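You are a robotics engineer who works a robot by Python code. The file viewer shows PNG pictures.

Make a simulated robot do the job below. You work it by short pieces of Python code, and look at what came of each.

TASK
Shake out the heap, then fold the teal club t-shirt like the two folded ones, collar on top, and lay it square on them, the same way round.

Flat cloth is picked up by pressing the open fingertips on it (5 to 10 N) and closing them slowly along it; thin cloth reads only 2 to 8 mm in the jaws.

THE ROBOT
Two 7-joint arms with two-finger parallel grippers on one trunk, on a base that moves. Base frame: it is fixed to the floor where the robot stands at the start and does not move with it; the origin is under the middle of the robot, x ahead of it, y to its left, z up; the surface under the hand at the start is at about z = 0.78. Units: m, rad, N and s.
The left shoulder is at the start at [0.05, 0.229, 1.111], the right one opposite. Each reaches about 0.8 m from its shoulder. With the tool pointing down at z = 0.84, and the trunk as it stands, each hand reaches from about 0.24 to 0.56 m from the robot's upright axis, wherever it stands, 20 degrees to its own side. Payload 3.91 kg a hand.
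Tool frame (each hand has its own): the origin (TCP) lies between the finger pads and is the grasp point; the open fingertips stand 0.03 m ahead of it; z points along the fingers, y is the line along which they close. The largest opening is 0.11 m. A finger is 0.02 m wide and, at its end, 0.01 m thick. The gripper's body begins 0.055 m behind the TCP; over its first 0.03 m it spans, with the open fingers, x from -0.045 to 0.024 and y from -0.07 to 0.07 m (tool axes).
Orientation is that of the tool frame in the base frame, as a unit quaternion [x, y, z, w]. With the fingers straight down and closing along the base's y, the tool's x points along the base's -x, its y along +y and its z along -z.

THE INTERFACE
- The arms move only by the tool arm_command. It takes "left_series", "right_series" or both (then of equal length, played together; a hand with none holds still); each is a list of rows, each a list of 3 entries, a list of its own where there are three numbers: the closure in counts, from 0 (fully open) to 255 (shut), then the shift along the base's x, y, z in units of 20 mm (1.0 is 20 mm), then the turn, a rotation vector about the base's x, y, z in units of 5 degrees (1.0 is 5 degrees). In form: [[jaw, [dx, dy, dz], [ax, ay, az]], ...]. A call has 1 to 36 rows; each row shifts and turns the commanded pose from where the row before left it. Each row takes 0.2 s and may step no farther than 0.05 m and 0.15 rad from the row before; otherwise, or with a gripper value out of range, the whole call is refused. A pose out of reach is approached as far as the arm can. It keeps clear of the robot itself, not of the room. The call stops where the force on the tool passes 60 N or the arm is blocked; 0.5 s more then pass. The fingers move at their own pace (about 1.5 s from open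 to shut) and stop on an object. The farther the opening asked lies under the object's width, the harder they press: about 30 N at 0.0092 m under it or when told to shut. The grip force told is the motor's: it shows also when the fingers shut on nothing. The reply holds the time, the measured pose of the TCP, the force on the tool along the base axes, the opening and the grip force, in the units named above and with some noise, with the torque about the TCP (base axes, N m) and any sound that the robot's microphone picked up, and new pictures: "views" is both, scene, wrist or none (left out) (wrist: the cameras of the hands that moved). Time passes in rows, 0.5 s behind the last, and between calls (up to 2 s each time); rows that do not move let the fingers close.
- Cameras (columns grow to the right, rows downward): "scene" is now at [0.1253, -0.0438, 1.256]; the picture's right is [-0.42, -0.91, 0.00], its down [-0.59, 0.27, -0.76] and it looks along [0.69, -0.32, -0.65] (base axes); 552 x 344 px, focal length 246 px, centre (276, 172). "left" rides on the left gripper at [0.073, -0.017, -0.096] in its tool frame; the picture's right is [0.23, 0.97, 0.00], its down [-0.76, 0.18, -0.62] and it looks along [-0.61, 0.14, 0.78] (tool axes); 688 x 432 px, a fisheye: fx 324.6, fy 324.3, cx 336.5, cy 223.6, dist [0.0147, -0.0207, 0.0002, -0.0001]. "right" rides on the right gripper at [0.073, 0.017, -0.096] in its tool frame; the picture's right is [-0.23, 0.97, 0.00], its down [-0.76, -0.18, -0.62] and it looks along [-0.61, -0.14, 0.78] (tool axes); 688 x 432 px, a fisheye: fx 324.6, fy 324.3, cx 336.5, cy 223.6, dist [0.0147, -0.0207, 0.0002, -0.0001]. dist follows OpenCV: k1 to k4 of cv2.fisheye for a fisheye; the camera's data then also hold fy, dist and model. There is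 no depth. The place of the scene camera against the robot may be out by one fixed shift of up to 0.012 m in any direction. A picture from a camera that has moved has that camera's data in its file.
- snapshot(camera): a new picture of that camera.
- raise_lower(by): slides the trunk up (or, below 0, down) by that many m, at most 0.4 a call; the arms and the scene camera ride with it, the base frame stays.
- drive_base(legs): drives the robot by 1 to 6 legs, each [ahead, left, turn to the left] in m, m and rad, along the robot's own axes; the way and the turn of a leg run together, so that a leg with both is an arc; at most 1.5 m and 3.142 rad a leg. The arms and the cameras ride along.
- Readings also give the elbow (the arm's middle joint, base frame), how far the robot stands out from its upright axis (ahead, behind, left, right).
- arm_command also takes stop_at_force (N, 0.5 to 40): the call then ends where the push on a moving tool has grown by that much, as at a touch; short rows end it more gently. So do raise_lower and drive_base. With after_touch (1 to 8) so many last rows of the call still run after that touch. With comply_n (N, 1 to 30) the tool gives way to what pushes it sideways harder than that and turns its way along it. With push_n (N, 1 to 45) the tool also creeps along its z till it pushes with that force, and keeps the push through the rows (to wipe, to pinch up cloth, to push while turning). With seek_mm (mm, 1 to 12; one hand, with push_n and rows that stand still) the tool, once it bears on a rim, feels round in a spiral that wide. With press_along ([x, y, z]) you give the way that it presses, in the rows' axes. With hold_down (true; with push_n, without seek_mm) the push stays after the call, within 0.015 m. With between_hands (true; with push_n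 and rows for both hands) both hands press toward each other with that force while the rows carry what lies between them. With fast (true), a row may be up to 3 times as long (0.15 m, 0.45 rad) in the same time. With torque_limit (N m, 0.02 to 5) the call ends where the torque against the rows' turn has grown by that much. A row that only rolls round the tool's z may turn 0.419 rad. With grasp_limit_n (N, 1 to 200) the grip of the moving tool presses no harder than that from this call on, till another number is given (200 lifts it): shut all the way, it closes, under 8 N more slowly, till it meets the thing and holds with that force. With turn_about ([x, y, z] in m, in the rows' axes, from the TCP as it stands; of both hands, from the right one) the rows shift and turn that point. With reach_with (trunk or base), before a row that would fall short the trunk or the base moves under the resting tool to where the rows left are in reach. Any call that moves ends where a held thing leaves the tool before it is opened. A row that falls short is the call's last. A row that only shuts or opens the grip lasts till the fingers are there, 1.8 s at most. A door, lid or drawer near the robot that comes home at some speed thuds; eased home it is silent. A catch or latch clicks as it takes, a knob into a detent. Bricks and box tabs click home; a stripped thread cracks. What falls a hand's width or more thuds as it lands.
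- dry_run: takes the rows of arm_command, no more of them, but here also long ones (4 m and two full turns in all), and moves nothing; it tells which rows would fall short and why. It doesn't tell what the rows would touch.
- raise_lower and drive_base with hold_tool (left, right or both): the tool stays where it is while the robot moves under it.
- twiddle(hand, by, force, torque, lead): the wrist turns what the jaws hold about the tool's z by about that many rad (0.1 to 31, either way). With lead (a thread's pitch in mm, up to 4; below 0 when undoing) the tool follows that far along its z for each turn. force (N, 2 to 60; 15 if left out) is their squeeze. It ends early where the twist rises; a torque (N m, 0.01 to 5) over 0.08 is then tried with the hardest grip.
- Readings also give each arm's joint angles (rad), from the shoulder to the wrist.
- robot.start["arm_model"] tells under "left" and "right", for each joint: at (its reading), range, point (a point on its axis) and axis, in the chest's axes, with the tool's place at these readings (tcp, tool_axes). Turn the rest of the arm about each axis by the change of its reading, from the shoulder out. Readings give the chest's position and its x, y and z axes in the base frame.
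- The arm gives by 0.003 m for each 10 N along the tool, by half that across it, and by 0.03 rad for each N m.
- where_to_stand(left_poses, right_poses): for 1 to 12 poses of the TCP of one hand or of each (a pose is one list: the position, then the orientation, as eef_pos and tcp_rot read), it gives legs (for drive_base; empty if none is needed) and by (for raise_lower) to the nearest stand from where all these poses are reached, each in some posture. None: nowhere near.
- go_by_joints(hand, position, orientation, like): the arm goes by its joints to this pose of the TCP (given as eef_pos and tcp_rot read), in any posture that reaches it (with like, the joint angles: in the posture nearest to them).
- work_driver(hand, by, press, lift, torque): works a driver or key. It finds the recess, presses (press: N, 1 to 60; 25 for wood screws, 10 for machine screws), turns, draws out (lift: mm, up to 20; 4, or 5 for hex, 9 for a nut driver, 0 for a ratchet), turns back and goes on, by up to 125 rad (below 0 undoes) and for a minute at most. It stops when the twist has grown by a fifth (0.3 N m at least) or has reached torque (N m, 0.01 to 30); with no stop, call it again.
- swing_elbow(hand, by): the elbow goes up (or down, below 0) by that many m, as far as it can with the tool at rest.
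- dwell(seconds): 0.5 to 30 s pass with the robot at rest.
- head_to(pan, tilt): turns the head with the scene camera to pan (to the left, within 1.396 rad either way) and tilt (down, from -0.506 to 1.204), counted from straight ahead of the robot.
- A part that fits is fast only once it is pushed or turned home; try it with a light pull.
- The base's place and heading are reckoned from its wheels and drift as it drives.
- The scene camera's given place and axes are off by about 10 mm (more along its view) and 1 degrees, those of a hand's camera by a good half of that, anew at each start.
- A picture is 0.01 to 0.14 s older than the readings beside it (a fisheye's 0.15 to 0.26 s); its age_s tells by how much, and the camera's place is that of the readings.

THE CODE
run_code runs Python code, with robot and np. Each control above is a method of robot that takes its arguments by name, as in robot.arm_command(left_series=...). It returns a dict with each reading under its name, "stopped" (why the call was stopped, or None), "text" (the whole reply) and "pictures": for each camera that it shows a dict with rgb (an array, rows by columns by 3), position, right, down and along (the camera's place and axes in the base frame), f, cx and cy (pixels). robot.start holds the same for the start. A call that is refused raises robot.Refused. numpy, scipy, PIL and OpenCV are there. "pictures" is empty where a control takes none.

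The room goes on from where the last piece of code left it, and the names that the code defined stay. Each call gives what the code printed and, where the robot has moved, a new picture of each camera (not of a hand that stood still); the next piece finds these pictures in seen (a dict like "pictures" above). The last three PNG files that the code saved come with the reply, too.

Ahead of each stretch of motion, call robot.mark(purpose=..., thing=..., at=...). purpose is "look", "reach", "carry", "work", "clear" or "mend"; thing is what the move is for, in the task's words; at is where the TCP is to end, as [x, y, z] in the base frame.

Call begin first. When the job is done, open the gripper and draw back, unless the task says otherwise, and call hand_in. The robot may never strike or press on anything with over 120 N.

Request:
begin()

```text
The code runs in /workdir/runs/start0.
t: 0.0
left_eef_pos: [0.4117, -0.06, 1.0964]
left_tcp_rot: [0.0, 1.0, 0.002, -0.003]
left_ft_force: [0.0, 0.0, 0.0]
left_torque: [0.0, 0.0, 0.0]
left_opening: 0.11
left_grip_force: 0.1
left_joint angles: [2.068, 0.052, -1.632, 1.379, -1.072, 1.637, -1.813]
left_elbow: [0.3239, 0.225, 1.2579]
right_eef_pos: [0.2992, -0.3797, 1.0525]
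right_tcp_rot: [-0.003, 1.0, -0.001, -0.002]
right_ft_force: [0.0, 0.0, 0.0]
right_torque: [0.0, 0.0, 0.0]
right_opening: 0.11
right_grip_force: 0.0
right_joint angles: [0.956, 1.52, -0.449, 2.173, -1.288, 2.004, -2.449]
right_elbow: [0.0803, -0.5379, 1.112]
trunk travel left (down, up): [-0.331, 0.172]
robot x, y, heading: [-0.0018, -0.0003, -0.001]
stands out: [0.46, 0.3, 0.3, 0.6]
chest position: [-0.0001, 0.0001, 1.1113]
chest axes: [[1.0, 0.0, 0.0], [0.0, 1.0, 0.0], [0.0, 0.0, 1.0]]
head pan, tilt: [-0.428, 0.702]
at 0 s; pictures: scene, right, left
```

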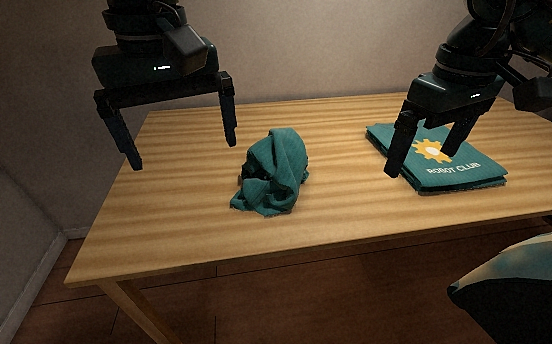

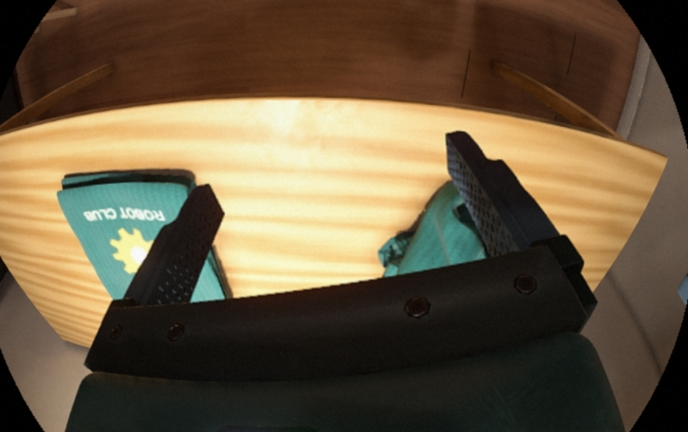

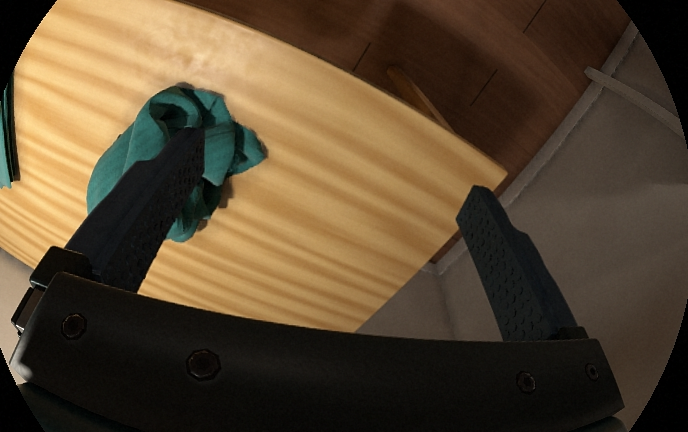

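```python
import numpy as np, cv2
from PIL import Image
from scipy.spatial.transform import Rotation as R
S=robot.start
print(S.keys())
for k,p in S['pictures'].items():
    print(k,{a:(b if a!='rgb' else b.shape) for a,b in p.items()})
print(S['arm_model'])
def save(p,name,sc=2,crop=None):
    im=p['rgb'] if isinstance(p,dict) else p
    if crop: im=im[crop[1]:crop[3],crop[0]:crop[2]]
    im=cv2.resize(np.ascontiguousarray(im),None,fx=sc,fy=sc,interpolation=cv2.INTER_CUBIC)
    Image.fromarray(im).save(name)
save(S['pictures']['scene'],'a.png',3)
```

```text
dict_keys(['stopped', 'text', 't', 'left_eef_pos', 'left_tcp_rot', 'left_ft_force', 'left_torque', 'left_opening', 'left_grip_force', 'left_joint angles', 'left_elbow', 'right_eef_pos', 'right_tcp_rot', 'right_ft_force', 'right_torque', 'right_opening', 'right_grip_force', 'right_joint angles', 'right_elbow', 'trunk travel left (down, up)', 'robot x, y, heading', 'stands out', 'chest position', 'chest axes', 'head pan, tilt', 'pictures', 'arm_model'])
scene {'position': array([ 0.1253, -0.0438,  1.256 ]), 'right': array([-0.4152, -0.9097,  0.    ]), 'down': array([-0.5874,  0.2681, -0.7636]), 'along': array([ 0.6947, -0.3171, -0.6457]), 'f': 245.6, 'cx': 276.0, 'cy': 172.0, 'age_s': 0.025, 'rgb': (344, 552, 3)}
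right {'position': array([ 0.2262, -0.3632,  1.1478]), 'right': array([ 0.2235,  0.9747, -0.001 ]), 'down': array([ 0.7647, -0.1747,  0.6203]), 'along': array([ 0.6044, -0.1394, -0.7844]), 'f': 324.6, 'cx': 336.5, 'cy': 223.6, 'fy': 324.3, 'dist': array([ 0.0147, -0.0207,  0.0002, -0.0001]), 'model': 'fisheye', 'age_s': 0.184, 'rgb': (432, 688, 3)}
left {'position': array([ 0.3398, -0.0766,  1.193 ]), 'right': array([-0.2268,  0.9739,  0.0054]), 'down': array([0.7653, 0.1748, 0.6195]), 'along': array([ 0.6024,  0.1447, -0.785 ]), 'f': 324.6, 'cx': 336.5, 'cy': 223.6, 'fy': 324.3, 'dist': array([ 0.0147, -0.0207,  0.0002, -0.0001]), 'model': 'fisheye', 'age_s': 0.221, 'rgb': (432, 688, 3)}
{'left': {'at': [2.06839, 0.05201, -1.63241, 1.37951, -1.07233, 1.63694, -1.8134], 'range': [[-1.15192, 2.96706], [-0.40143, 2.56563], [-2.56563, 2.56563], [0.03491, 2.51327], [-2.86234, 2.86234], [-2.00713, 2.00713], [-3.00197, 3.00197]], 'point': [[0.05, 0.1646, 0.0], [0.05, 0.229, 0.0], [0.1316, 0.2338, 0.0443], [0.3235, 0.2252, 0.1472], [0.3636, 0.137, 0.1626], [0.4126, -0.0606, 0.1752], [0.4124, -0.0604, 0.1202]], 'axis': [[0.0, -1.0, 0.0], [-0.4774, 0.0, 0.8787], [-0.8775, -0.052, -0.4767], [0.4736, 0.0615, -0.8786], [-0.2406, 0.9687, -0.0619], [0.9706, 0.2408, -0.004], [0.0049, -0.0032, 1.0]], 'slides': [False, False, False, False, False, False, False], 'tcp': [0.4117, -0.06, -0.0148], 'tool_axes': [[-1.0, -0.0006, 0.0049], [-0.0005, 1.0, 0.0032], [-0.0049, 0.0032, -1.0]]}, 'right': {'at': [0.95731, 1.52088, -0.44907, 2.17276, -1.28875, 2.00451, -2.4487], 'range': [[-1.15192, 2.96706], [-0.40143, 2.56563], [-2.56563, 2.56563], [0.03491, 2.51327], [-2.86234, 2.86234], [-2.00713, 2.00713], [-3.00197, 3.00197]], 'point': [[0.05, -0.1646, 0.0], [0.05, -0.229, 0.0], [0.0538, -0.3219,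 -0.0027], [0.0801, -0.5382, 0.0008], [0.1576, -0.4984, 0.046], [0.2996, -0.3793, 0.1311], [0.2995, -0.3794, 0.0761]], 'axis': [[0.0, -1.0, 0.0], [-0.5758, 0.0, -0.8176], [0.0409, -0.9988, -0.0288], [-0.4857, -0.045, 0.873], [0.6965, 0.5835, 0.4176], [-0.6425, 0.7663, 0.0008], [-0.0027, -0.0012, -1.0]], 'slides': [False, False, False, False, False, False, False], 'tcp': [0.2991, -0.3796, -0.0589], 'tool_axes': [[-1.0, -0.0048, 0.0027], [-0.0048, 1.0, -0.0012], [-0.0027, -0.0012, -1.0]]}}
at 0 s; pictures: a.png
```

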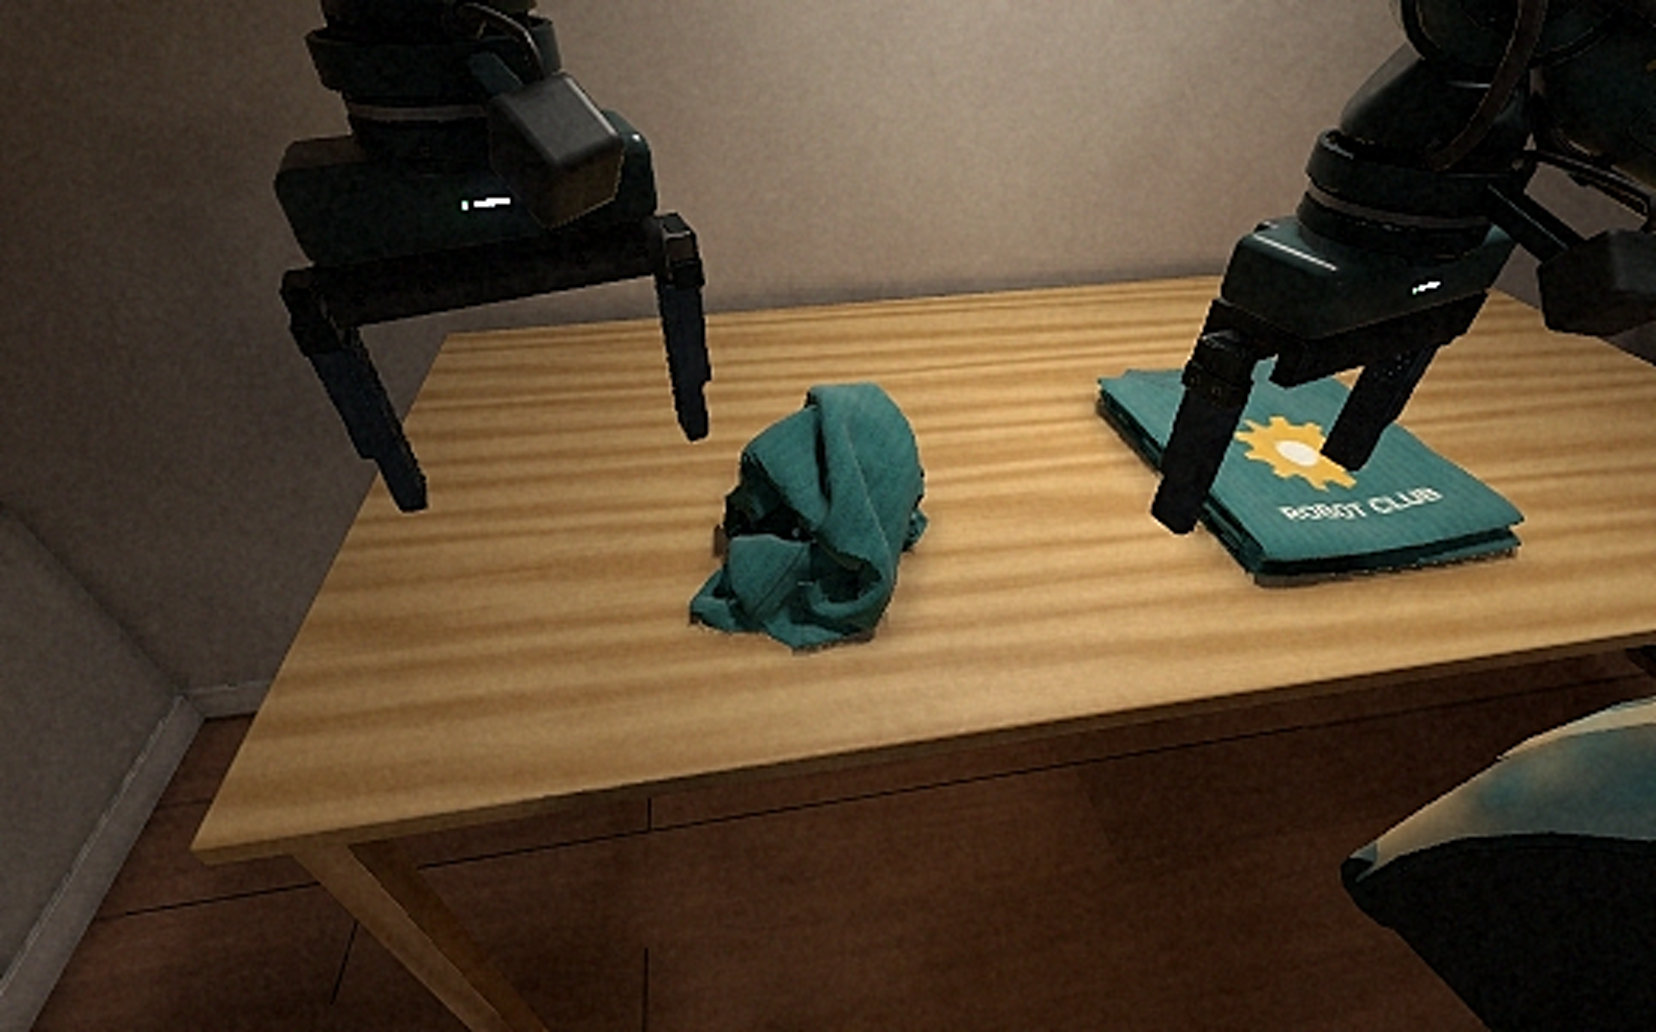

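```python
def ray(p,u,v):
    u=np.asarray(u,float);v=np.asarray(v,float)
    x=(u-p['cx'])/p['f']; y=(v-p['cy'])/p.get('fy',p['f'])
    if p.get('model')=='fisheye':
        rd=np.hypot(x,y); th=rd.copy(); k=p['dist']
        for _ in range(20):
            th=rd/(1+k[0]*th**2+k[1]*th**4+k[2]*th**6+k[3]*th**8)
        s=np.sin(th)/np.maximum(rd,1e-9)
        d=(x*s)[...,None]*p['right']+(y*s)[...,None]*p['down']+np.cos(th)[...,None]*p['along']
    else:
        d=x[...,None]*p['right']+y[...,None]*p['down']+p['along']
    return d/np.linalg.norm(d,axis=-1,keepdims=True)
def bp(p,u,v,z=0.78):
    d=ray(p,u,v); t=(z-p['position'][2])/d[...,2]
    return p['position']+t[...,None]*d
def proj(p,X):
    X=np.asarray(X,float)-p['position']
    x=X@p['right'];y=X@p['down'];z=X@p['along']
    if p.get('model')=='fisheye':
        r=np.hypot(x,y); th=np.arctan2(r,z); k=p['dist']
        rd=th*(1+k[0]*th**2+k[1]*th**4+k[2]*th**6+k[3]*th**8)
        s=rd/np.maximum(r,1e-9)
        return np.stack([p['cx']+p['f']*x*s,p['cy']+p['fy']*y*s],-1)
    z=np.where(z>1e-3,z,1e-3)
    return np.stack([p['cx']+p['f']*x/z,p['cy']+p['f']*y/z],-1)
def tri(obs):
    A=np.zeros((3,3));b=np.zeros(3)
    for p,u,v in obs:
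        d=ray(p,u,v);M=np.eye(3)-np.outer(d,d);A+=M;b+=M@p['position']
    X=np.linalg.solve(A,b)
    return X,[np.linalg.norm(np.cross(X-p['position'],ray(p,u,v))) for p,u,v in obs]
def top(p,name=None,xr=(0.1,1.2),yr=(-1.1,0.5),z=0.78,ppm=800,grid=0.1,gain=1.0,marks=()):
    xs=np.arange(xr[1],xr[0],-1/ppm); ys=np.arange(yr[1],yr[0],-1/ppm)
    Y,X=np.meshgrid(ys,xs)
    uv=proj(p,np.stack([X,Y,np.full_like(X,z)],-1)).astype(np.float32)
    im=cv2.remap(np.ascontiguousarray(p['rgb']),uv[...,0],uv[...,1],cv2.INTER_CUBIC)
    im=np.clip(im.astype(float)*gain,0,255).astype(np.uint8)
    if grid:
        ov=im.copy()
        for x in np.arange(np.ceil(xr[0]/grid)*grid,xr[1],grid):
            r=int(round((xr[1]-x)*ppm)); cv2.line(ov,(0,r),(im.shape[1],r),(255,255,255),1); cv2.putText(im,'%.2f'%x,(2,r-2),0,0.45,(255,255,0),1); cv2.putText(ov,'%.2f'%x,(2,r-2),0,0.45,(255,255,0),1)
        for y in np.arange(np.ceil(yr[0]/grid)*grid,yr[1],grid):
            c=int(round((yr[1]-y)*ppm)); cv2.line(ov,(c,0),(c,im.shape[0]),(255,255,255),1); cv2.putText(im,'%.2f'%y,(c+2,12),0,0.45,(255,255,0),1); cv2.putText(ov,'%.2f'%y,(c+2,12),0,0.45,(255,255,0),1)
        im=cv2.addWeighted(im,0.7,ov,0.3,0)
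    for m in marks:
        cv2.circle(im,(int((yr[1]-m[1])*ppm),int((xr[1]-m[0])*ppm)),4,(255,0,0),1)
    if name: Image.fromarray(im).save(name)
    return im
p=S['pictures']['scene']
for n,(u,v) in dict(nl=(192,848),fl=(447,335),near2=(1650,632),far2=(1220,277),r=(1650,362),r2=(1500,292),heap=(810,560),s1=(1255,580),s2=(1520,555),s3=(1098,408)).items():
    print(n,bp(p,u/3-.33,v/3-.33).round(3))
top(p,'a.png',xr=(0,1.3),yr=(-1.4,0.5),ppm=700)
top(S['pictures']['right'],'b.png',xr=(0,1.3),yr=(-1.4,0.5),ppm=700)
top(S['pictures']['left'],'c.png',xr=(0,1.3),yr=(-1.4,0.5),ppm=700)
```

```text
nl [0.506 0.24  0.78 ]
fl [1.224 0.048 0.78 ]
near2 [ 0.213 -0.846  0.78 ]
far2 [ 0.923 -1.108  0.78 ]
r [ 0.474 -1.405  0.78 ]
r2 [ 0.698 -1.46   0.78 ]
heap [ 0.588 -0.236  0.78 ]
s1 [ 0.396 -0.593  0.78 ]
s2 [ 0.316 -0.847  0.78 ]
s3 [ 0.688 -0.659  0.78 ]
at 0 s; pictures: a.png, b.png, c.png
```

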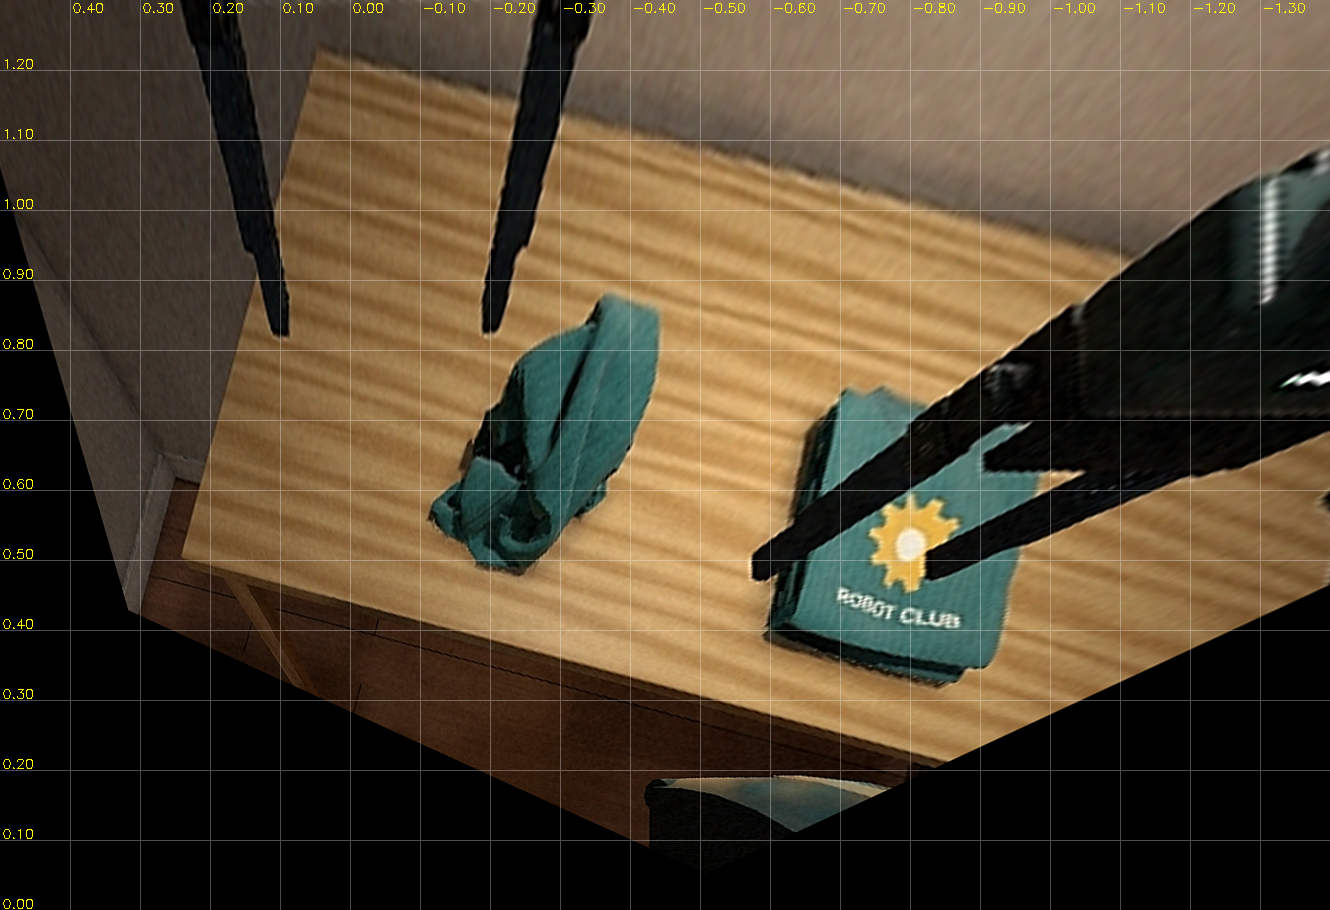

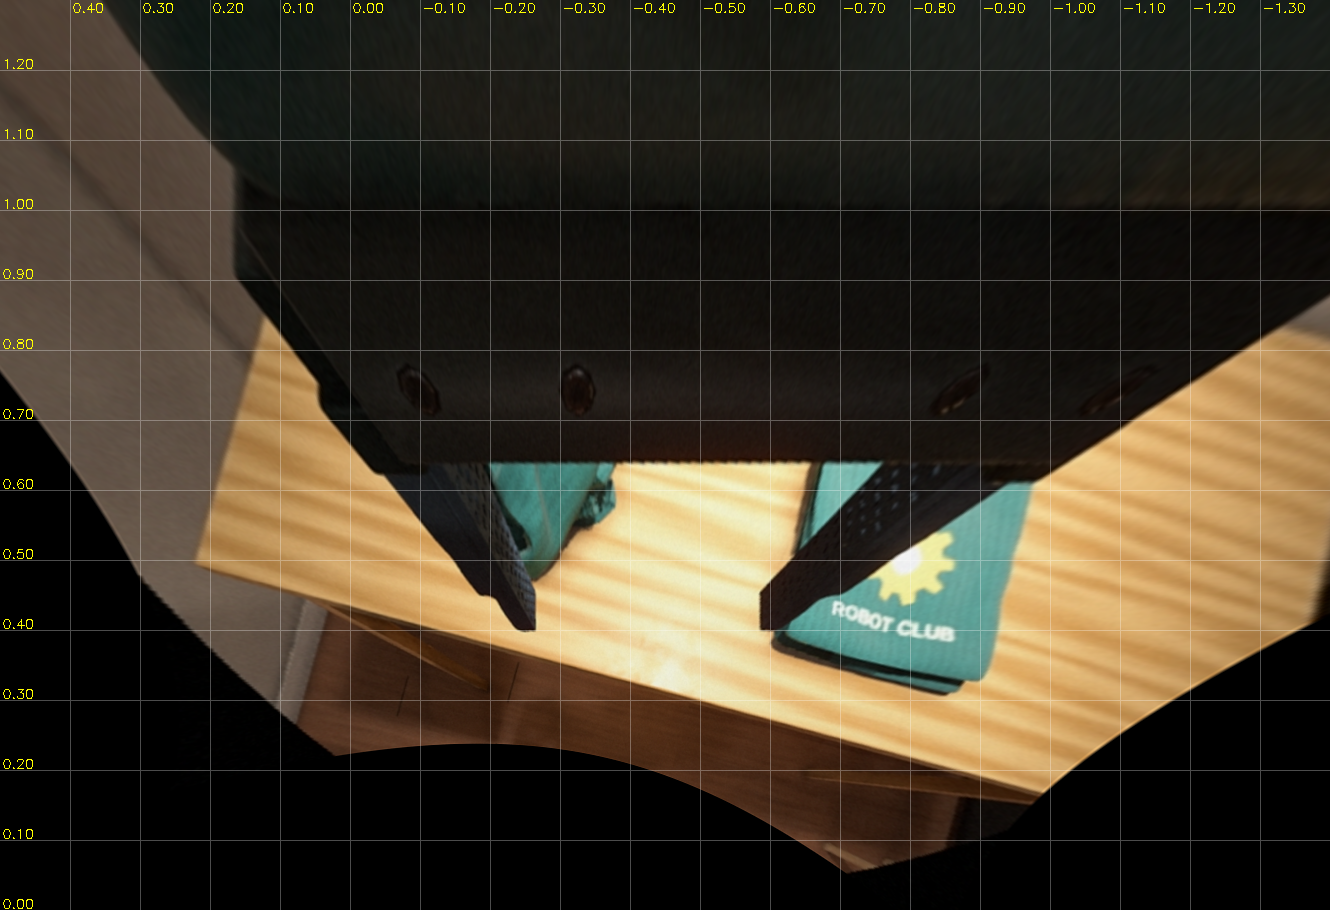

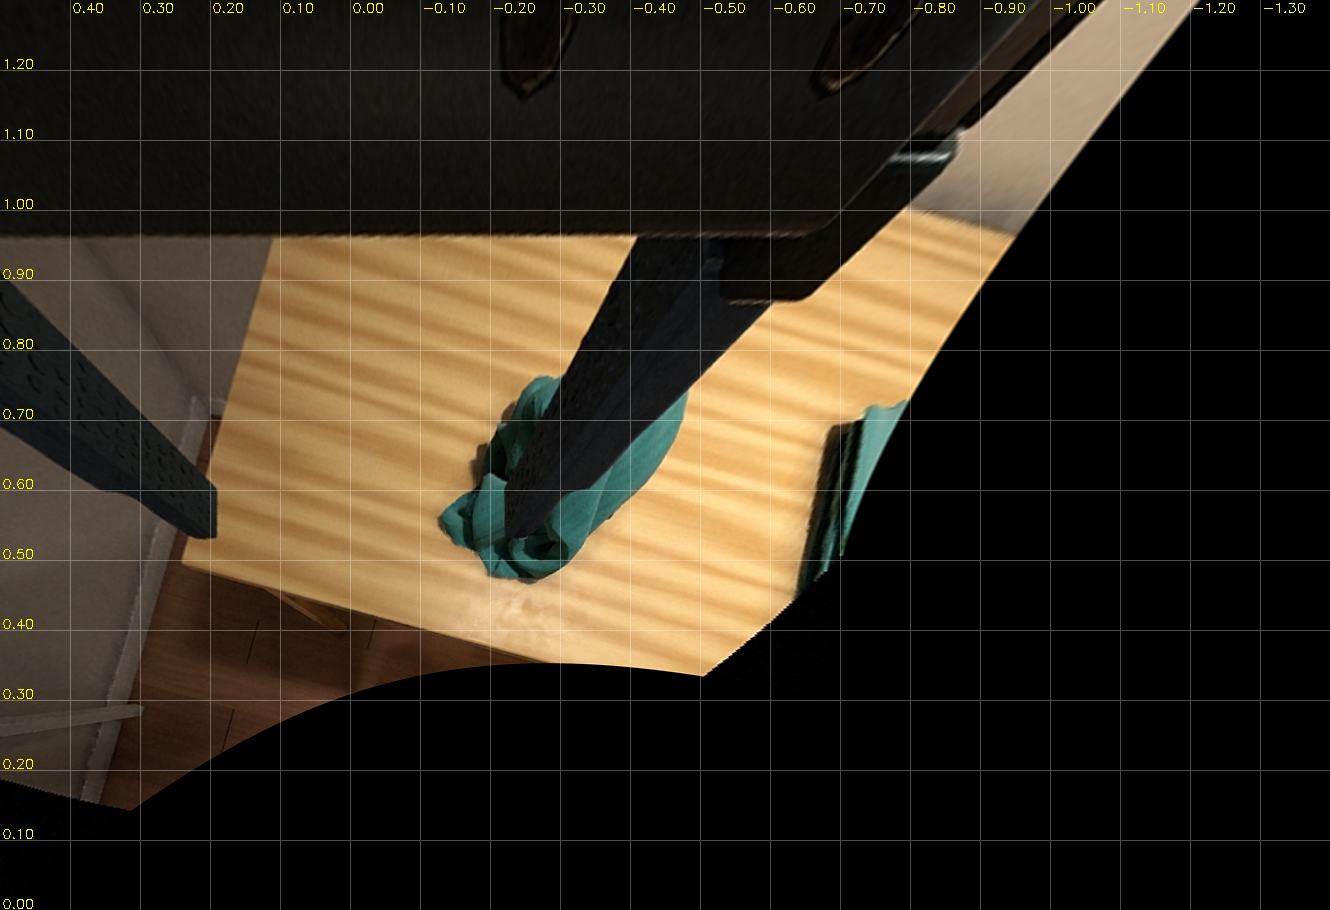

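```python
def snap(cam,n=4):
    ps=[robot.snapshot(camera=cam)['pictures'][cam] for _ in range(n)]
    p=dict(ps[-1]); p['rgb']=np.mean([q['rgb'].astype(float) for q in ps],0).round().astype(np.uint8)
    return p
def gam(im,g=0.7):
    return (255*(im/255.)**g).astype(np.uint8)
ps0=snap('scene',5); pl0=snap('left',5); pr0=snap('right',3)
save(gam(ps0['rgb']),'a.png',8,(215,115,325,225))
save(gam(pl0['rgb']),'b.png',5,(70,70,290,260))
save(gam(ps0['rgb']),'c.png',8,(355,110,520,205))
```

```text
at 0 s; pictures: a.png, b.png, c.png
```

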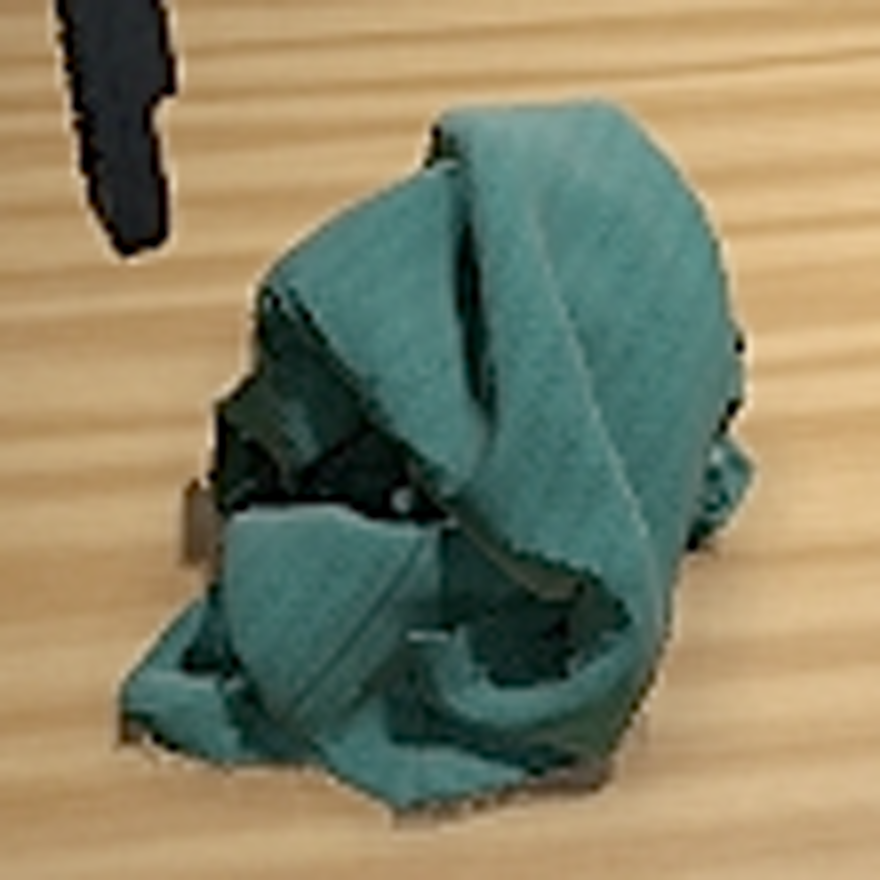

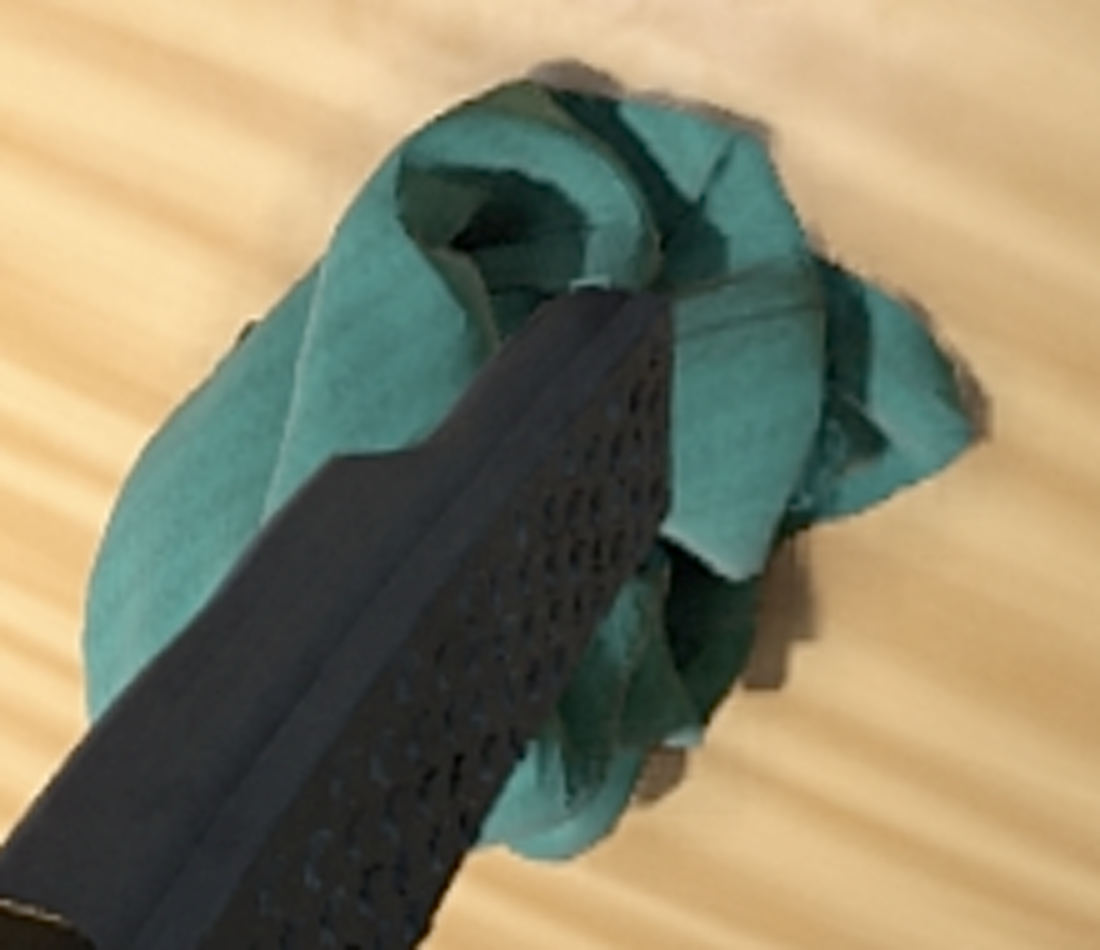

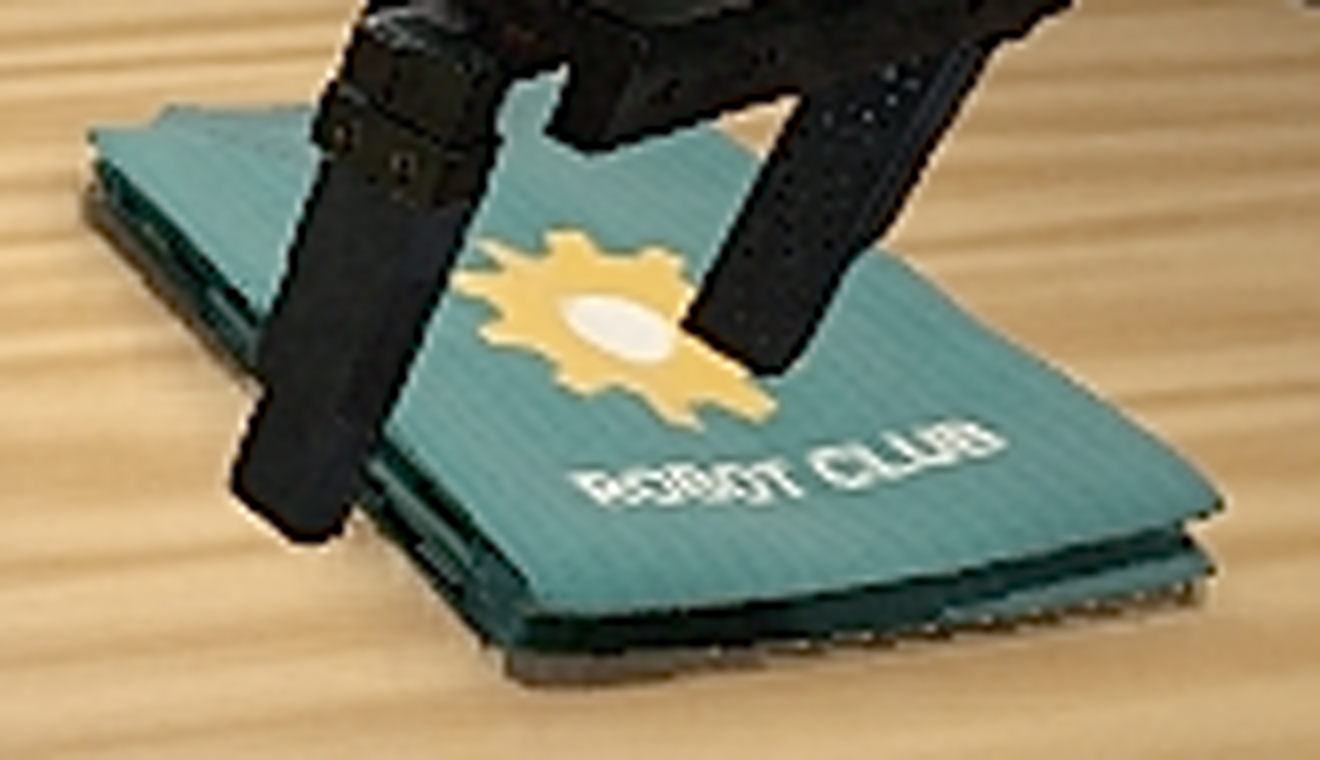

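```python
TH=np.radians(-15.1)
RT=R.from_euler('z',TH).as_matrix()
def T2B(p): return np.asarray(p,float)@RT.T
def B2T(p): return np.asarray(p,float)@RT
def topT(p,name=None,xr=(0.3,1.2),yr=(-0.85,0.45),**k):
    q=dict(p)
    for a in ('position','right','down','along'): q[a]=B2T(p[a])
    return top(q,name,xr,yr,**k)
def PT(p):
    q=dict(p)
    for a in ('position','right','down','along'): q[a]=B2T(p[a])
    return q
print('wall corner',B2T(bp(ps0,63,238,0.0)), B2T(bp(ps0,5,340,0.0)))
d=T2B([0.12,-0.05,0])
v=R.from_euler('z',-TH/2).apply(d)/np.sinc(TH/2/np.pi)
robot.mark(purpose='reach',thing='the heap',at=list(T2B([0.575,-0.135,0.86])))
r=robot.drive_base(legs=[[float(v[0]),float(v[1]),float(TH)]])
r=robot.head_to(pan=0,tilt=0.95)
print(r['text'])
ps1=snap('scene',4)
save(gam(ps1['rgb']),'a.png',3)
```

```text
wall corner [1.20147939 1.11036365 0.        ] [0.66836969 1.10403244 0.        ]
t: 2.8
left_eef_pos: [0.4872, -0.2418, 1.0965]
left_tcp_rot: [0.129, 0.992, 0.002, -0.002]
left_ft_force: [0.3, 0.1, 0.1]
left_torque: [-0.02, 0.03, 0.01]
left_opening: 0.11
left_grip_force: 0.0
left_joint angles: [2.068, 0.052, -1.632, 1.379, -1.072, 1.637, -1.813]
left_elbow: [0.4752, 0.056, 1.2579]
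right_eef_pos: [0.2962, -0.5218, 1.0525]
right_tcp_rot: [0.127, 0.992, -0.001, -0.002]
right_ft_force: [0.4, -0.1, 0.2]
right_torque: [0.02, 0.05, 0.0]
right_opening: 0.11
right_grip_force: 0.2
right_joint angles: [0.956, 1.52, -0.449, 2.173, -1.288, 2.004, -2.449]
right_elbow: [0.0439, -0.6189, 1.112]
trunk travel left (down, up): [-0.331, 0.172]
robot x, y, heading: [0.1074, -0.0746, -0.262]
stands out: [0.46, 0.3, 0.3, 0.6]
chest position: [0.1047, -0.078, 1.1113]
chest axes: [[0.9664, -0.2569, 0.0], [0.2569, 0.9664, 0.0], [0.0, 0.0, 1.0]]
head pan, tilt: [-0.002, 0.949]
at 3 s; pictures: scene, right, left, a.png
```

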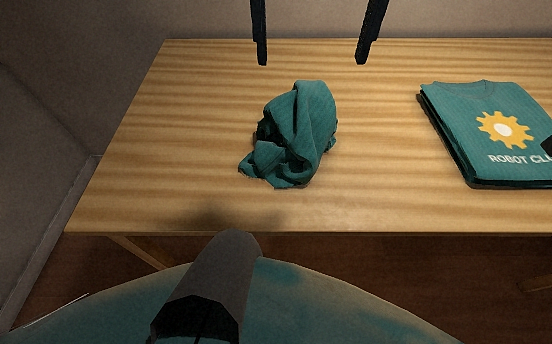

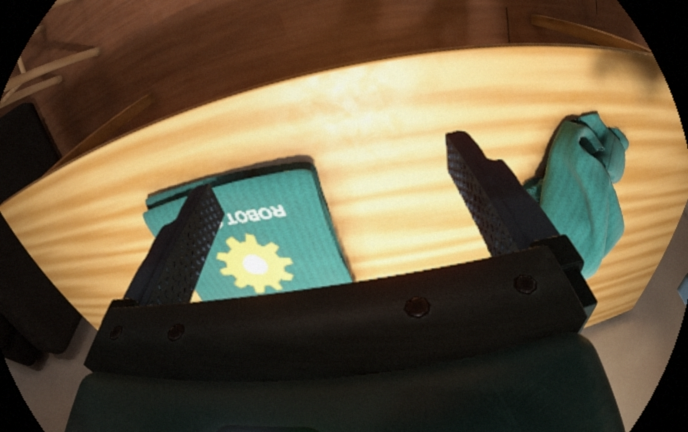

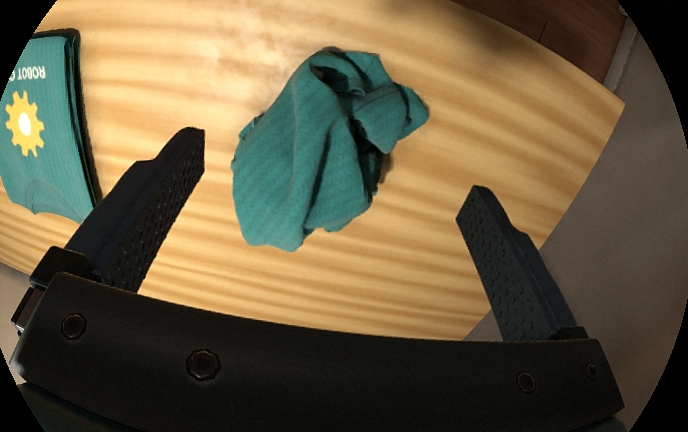

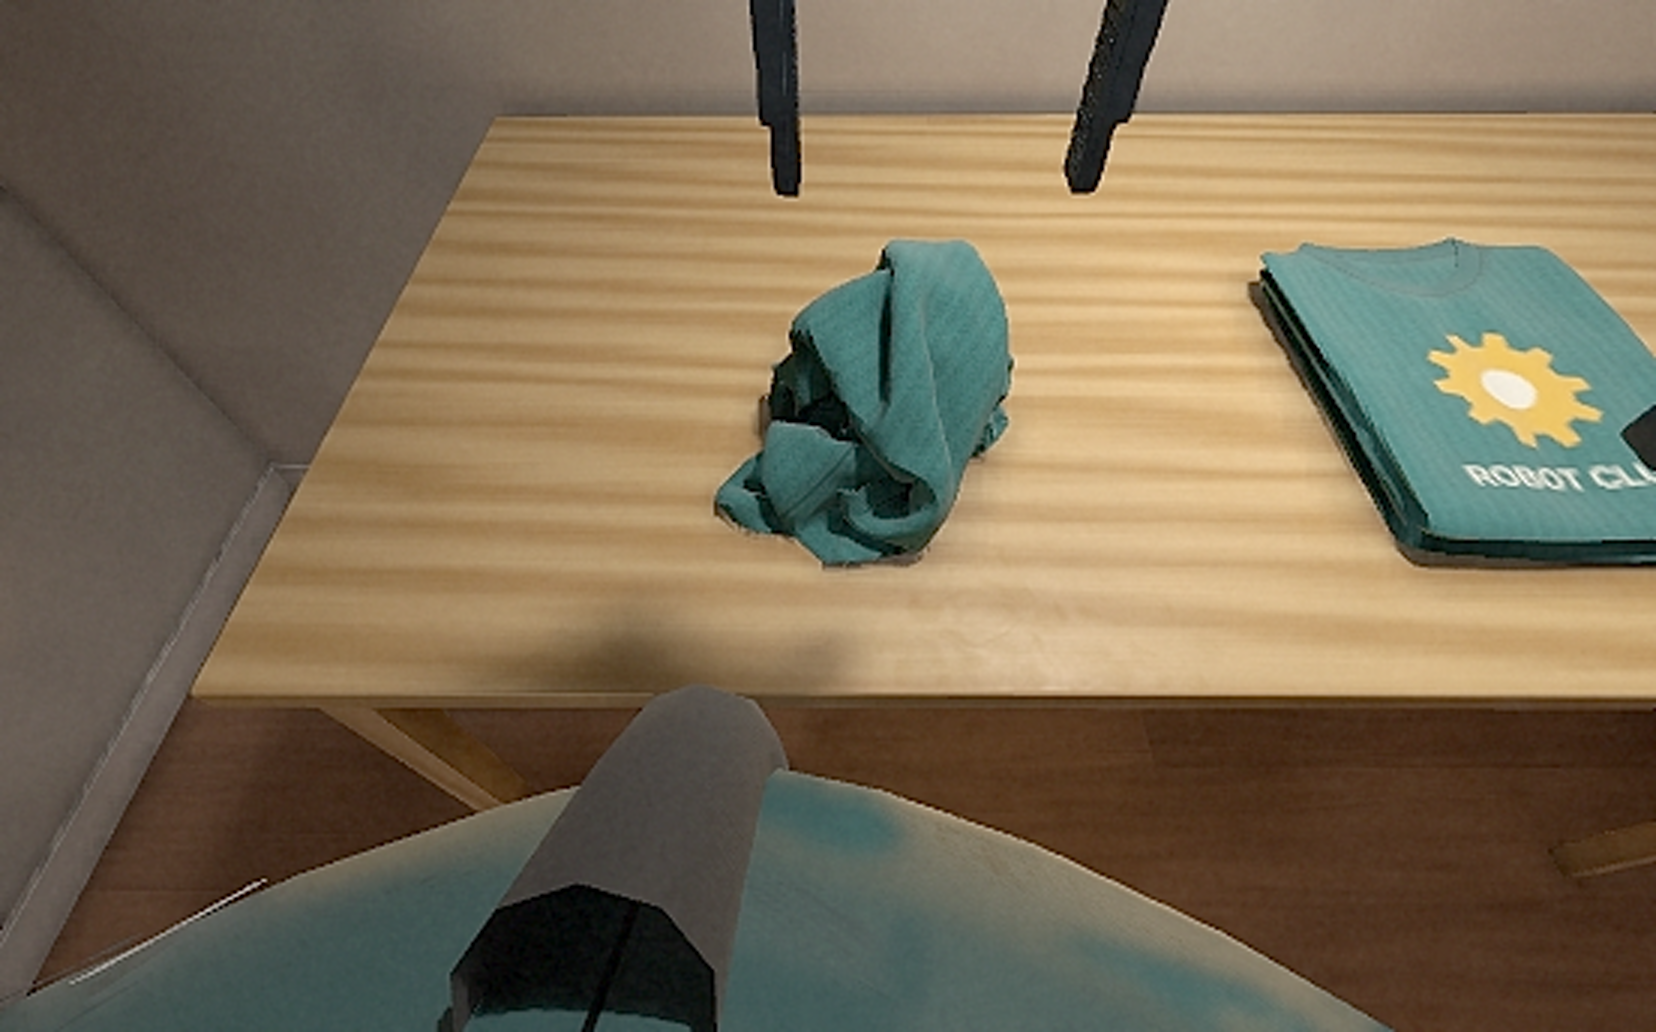

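```python
pl1=snap('left',5); pr1=snap('right',5)
print(PT(ps1)['position'],PT(pl1)['position'],PT(pr1)['position'])
save(gam(pl1['rgb']),'a.png',5,(220,35,440,260))
save(gam(pr1['rgb']),'b.png',6,(510,95,650,285))
topT(ps1,'c.png',xr=(0.45,0.9),yr=(-0.8,-0.4),z=0.81,ppm=2000,grid=0.05)
```

```text
[ 0.23912396 -0.0478596   1.2318    ] [ 0.46120152 -0.12351974  1.193     ] [ 0.3491512  -0.41072582  1.1479    ]
at 3 s; pictures: a.png, b.png, c.png
```

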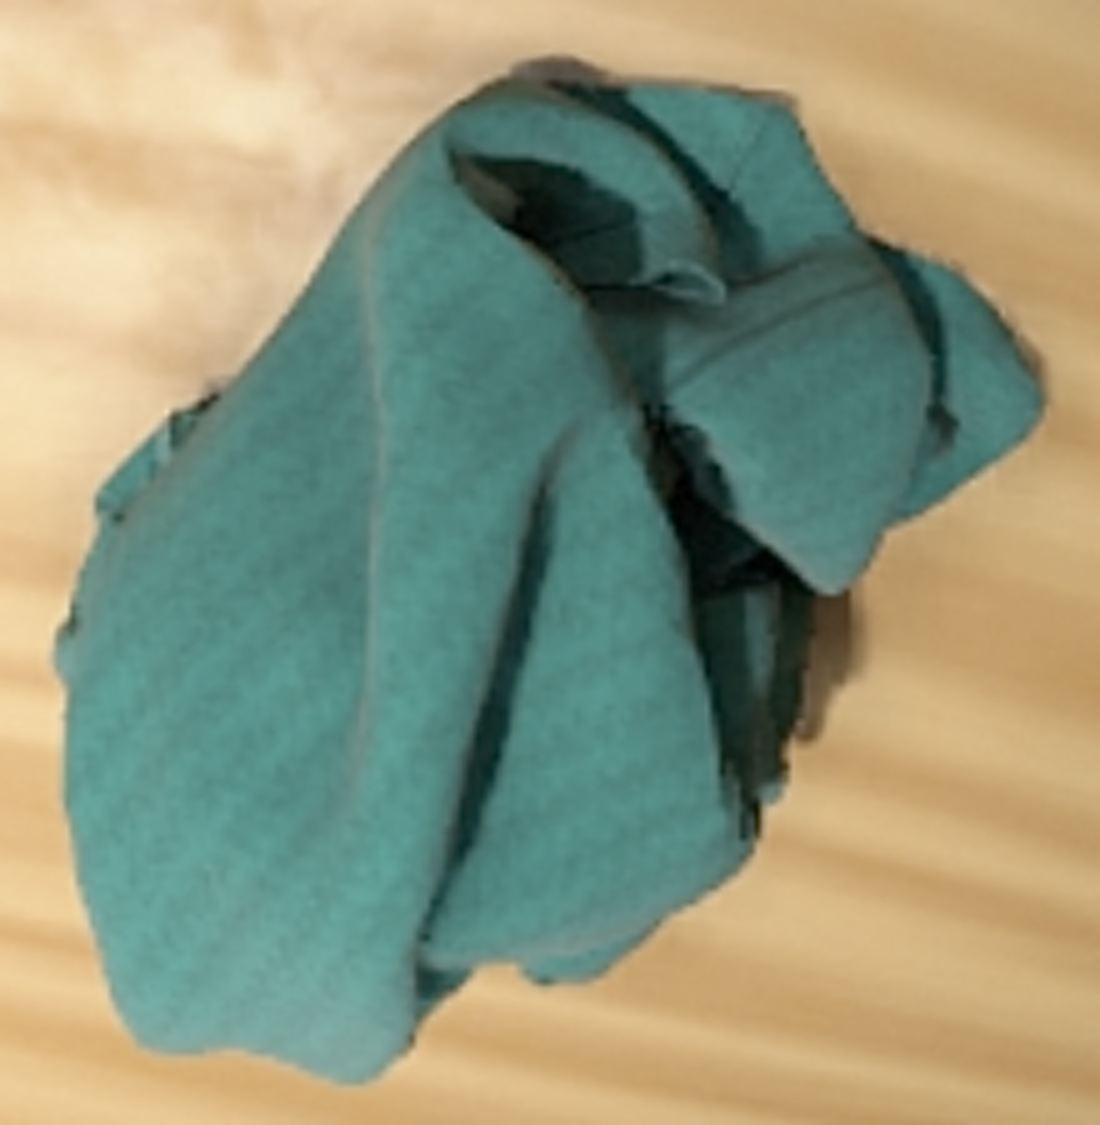

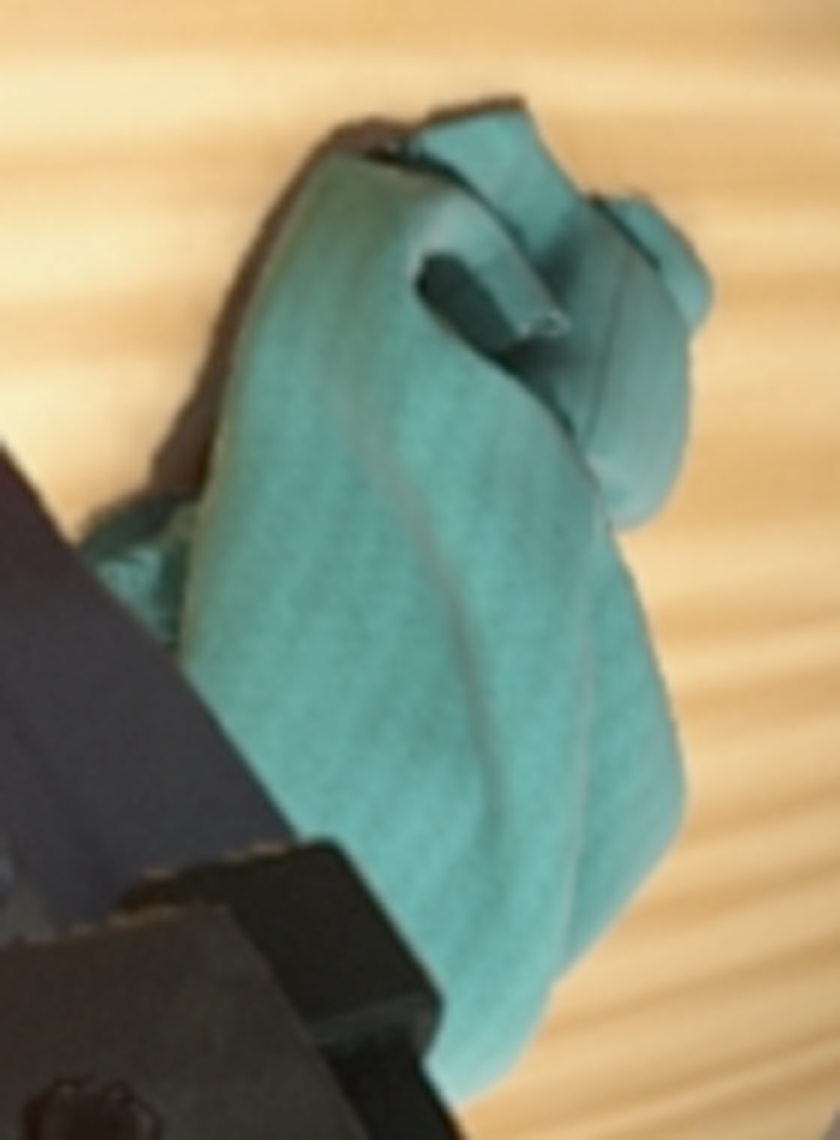

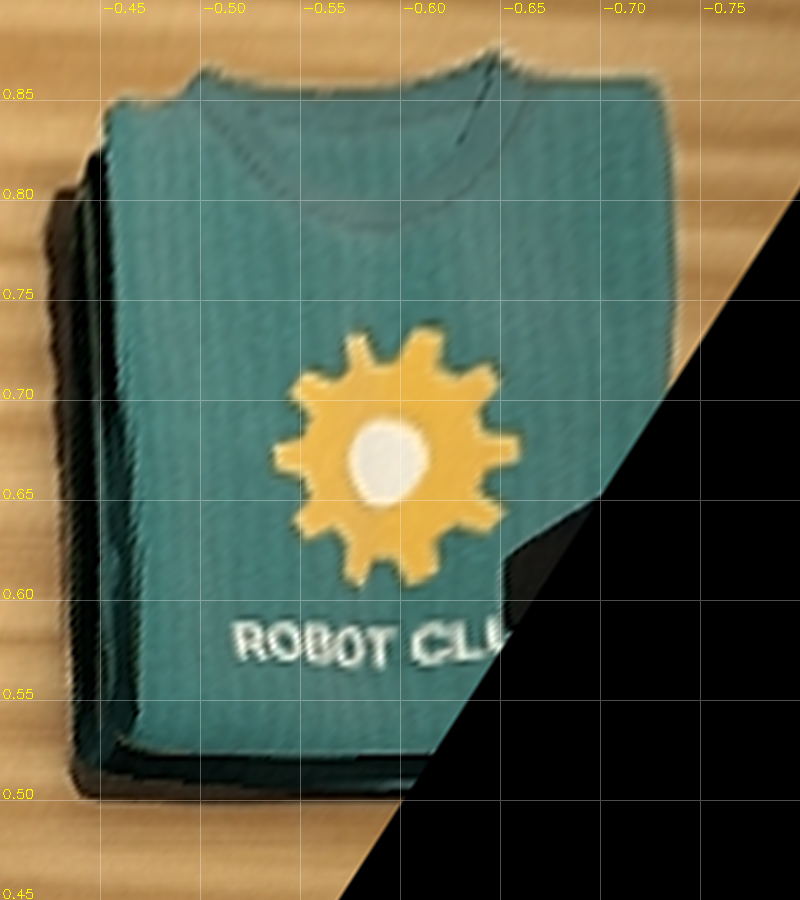

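```python
sT,lT,rT=PT(ps1),PT(pl1),PT(pr1)
print('tip',tri([(lT,360,92),(rT,601,149),(sT,283,164)]))
print('bend',tri([(lT,310,65),(rT,580,141),(sT,311,165)]))
print('far edge end',tri([(lT,370,200),(rT,624,228),(sT,264,108)]))
print('gear',tri([(lT,25,121),(rT,253,264),(sT,503,129.5),(PT(ps0),432,151)]))
print('table corner',tri([(lT,624,103),(sT,64,231),(PT(ps0),64,282.5),(PT(pl0),508,173)]))
AM=S['arm_model']
def fk(h,q,full=False):
    m=AM[h]; Rm=np.eye(3); t=np.zeros(3); pts=[];axs=[]
    for i in range(7):
        a=np.array(m['axis'][i]);a=a/np.linalg.norm(a);p=np.array(m['point'][i])
        pts.append(Rm@p+t);axs.append(Rm@a)
        Ri=R.from_rotvec(a*(q[i]-m['at'][i])).as_matrix()
        t=Rm@(p-Ri@p)+t; Rm=Rm@Ri
    P=Rm@np.array(m['tcp'])+t; O=Rm@np.array(m['tool_axes']).T
    return (P,O,np.array(pts),np.array(axs)) if full else (P,O)
from scipy.optimize import least_squares
def ik(h,P,O,q0=None,w=0.003,mar=0.05):
    m=AM[h]; lo,hi=np.array(m['range']).T; lo=lo+mar;hi=hi-mar
    q0=np.clip(np.array(m['at']) if q0 is None else np.array(q0),lo+1e-3,hi-1e-3)
    def f(q):
        p,o=fk(h,q); return np.r_[p-P,0.2*R.from_matrix(o@O.T).as_rotvec(),w*(q-q0)]
    s=least_squares(f,q0,bounds=(lo,hi)); e=f(s.x)
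    return s.x,np.linalg.norm(e[:3]),np.linalg.norm(e[3:6])/0.2
DOWN=np.diag([-1.,1,-1])
def ori(yaw=0,pitch=0,roll=0,spin=0):
    # table frame: spin about own axis first, then pitch (tip forward), roll (tip to the left), then yaw; degrees
    return R.from_euler('z',yaw,degrees=True).as_matrix()@R.from_euler('x',roll,degrees=True).as_matrix()@R.from_euler('y',-pitch,degrees=True).as_matrix()@R.from_euler('z',spin,degrees=True).as_matrix()@DOWN
last=r
JAW={'left':0,'right':0}
def pose(h,rr=None):
    rr=rr or last
    return B2T(rr[h+'_eef_pos']), RT.T@R.from_quat(rr[h+'_tcp_rot']).as_matrix()
def st(rr=None):
    rr=rr or last
    print('t',rr['t'],'stopped',rr['stopped'],'chest',B2T(rr['chest position']).round(3))
    for h in('left','right'):
        P,O=pose(h,rr)
        print(h,P.round(4),'z',O[:,2].round(2),'y',O[:,1].round(2),'F',B2T(rr[h+'_ft_force']).round(1),'open',rr[h+'_opening'],'grip',rr[h+'_grip_force'],'q',np.round(rr[h+'_joint angles'],2),'elb',B2T(rr[h+'_elbow']).round(2))
st()
for h in('left','right'):
    print(fk(h,last[h+'_joint angles'],True)[2].round(3))
```

```text
tip (array([ 0.5601446 , -0.06692394,  0.80658157]), [np.float64(0.005883543439774889), np.float64(0.002574821016162258), np.float64(0.005844758933486405)])
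bend (array([ 0.53709946, -0.12794635,  0.82628784]), [np.float64(0.00856848087047669), np.float64(0.004161784837206065), np.float64(0.012031053270285752)])
far edge end (array([ 0.67195208, -0.025272  ,  0.86563906]), [np.float64(0.0065127467565875485), np.float64(0.0010014077517731194), np.float64(0.006555928135565027)])
gear (array([ 0.65988135, -0.59850013,  0.81562973]), [np.float64(0.012699533492378384), np.float64(0.011014803732301175), np.float64(0.010175541505313732), np.float64(0.012755230407278408)])
table corner (array([0.41404546, 0.34818758, 0.79722263]), [np.float64(0.0006712277535124148), np.float64(0.00162910541161505), np.float64(0.0008558044464964572), np.float64(0.0010777695481709534)])
t 2.8 stopped None chest [ 0.121 -0.048  1.111]
left [ 0.5334 -0.1065  1.0965] z [-0.  0. -1.] y [-0.  1.  0.] F [0.3 0.2 0.1] open 0.11 grip 0.0 q [ 2.07  0.05 -1.63  1.38 -1.07  1.64 -1.81] elb [0.44 0.18 1.26]
right [ 0.4219 -0.4266  1.0525] z [-0. -0. -1.] y [-0.01  1.   -0.  ] F [0.4 0.  0.2] open 0.11 grip 0.2 q [ 0.96  1.52 -0.45  2.17 -1.29  2.   -2.45] elb [ 0.2  -0.59  1.11]
[[ 0.05   0.165  0.   ]
 [ 0.05   0.229  0.   ]
 [ 0.132  0.234  0.044]
 [ 0.324  0.225  0.147]
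 [ 0.364  0.137  0.163]
 [ 0.413 -0.061  0.175]
 [ 0.412 -0.06   0.12 ]]
[[ 0.05  -0.165  0.   ]
 [ 0.05  -0.229  0.   ]
 [ 0.054 -0.322 -0.003]
 [ 0.08  -0.538  0.001]
 [ 0.158 -0.498  0.046]
 [ 0.3   -0.379  0.131]
 [ 0.3   -0.379  0.076]]
at 3 s; pictures: none, as the robot has not moved
```

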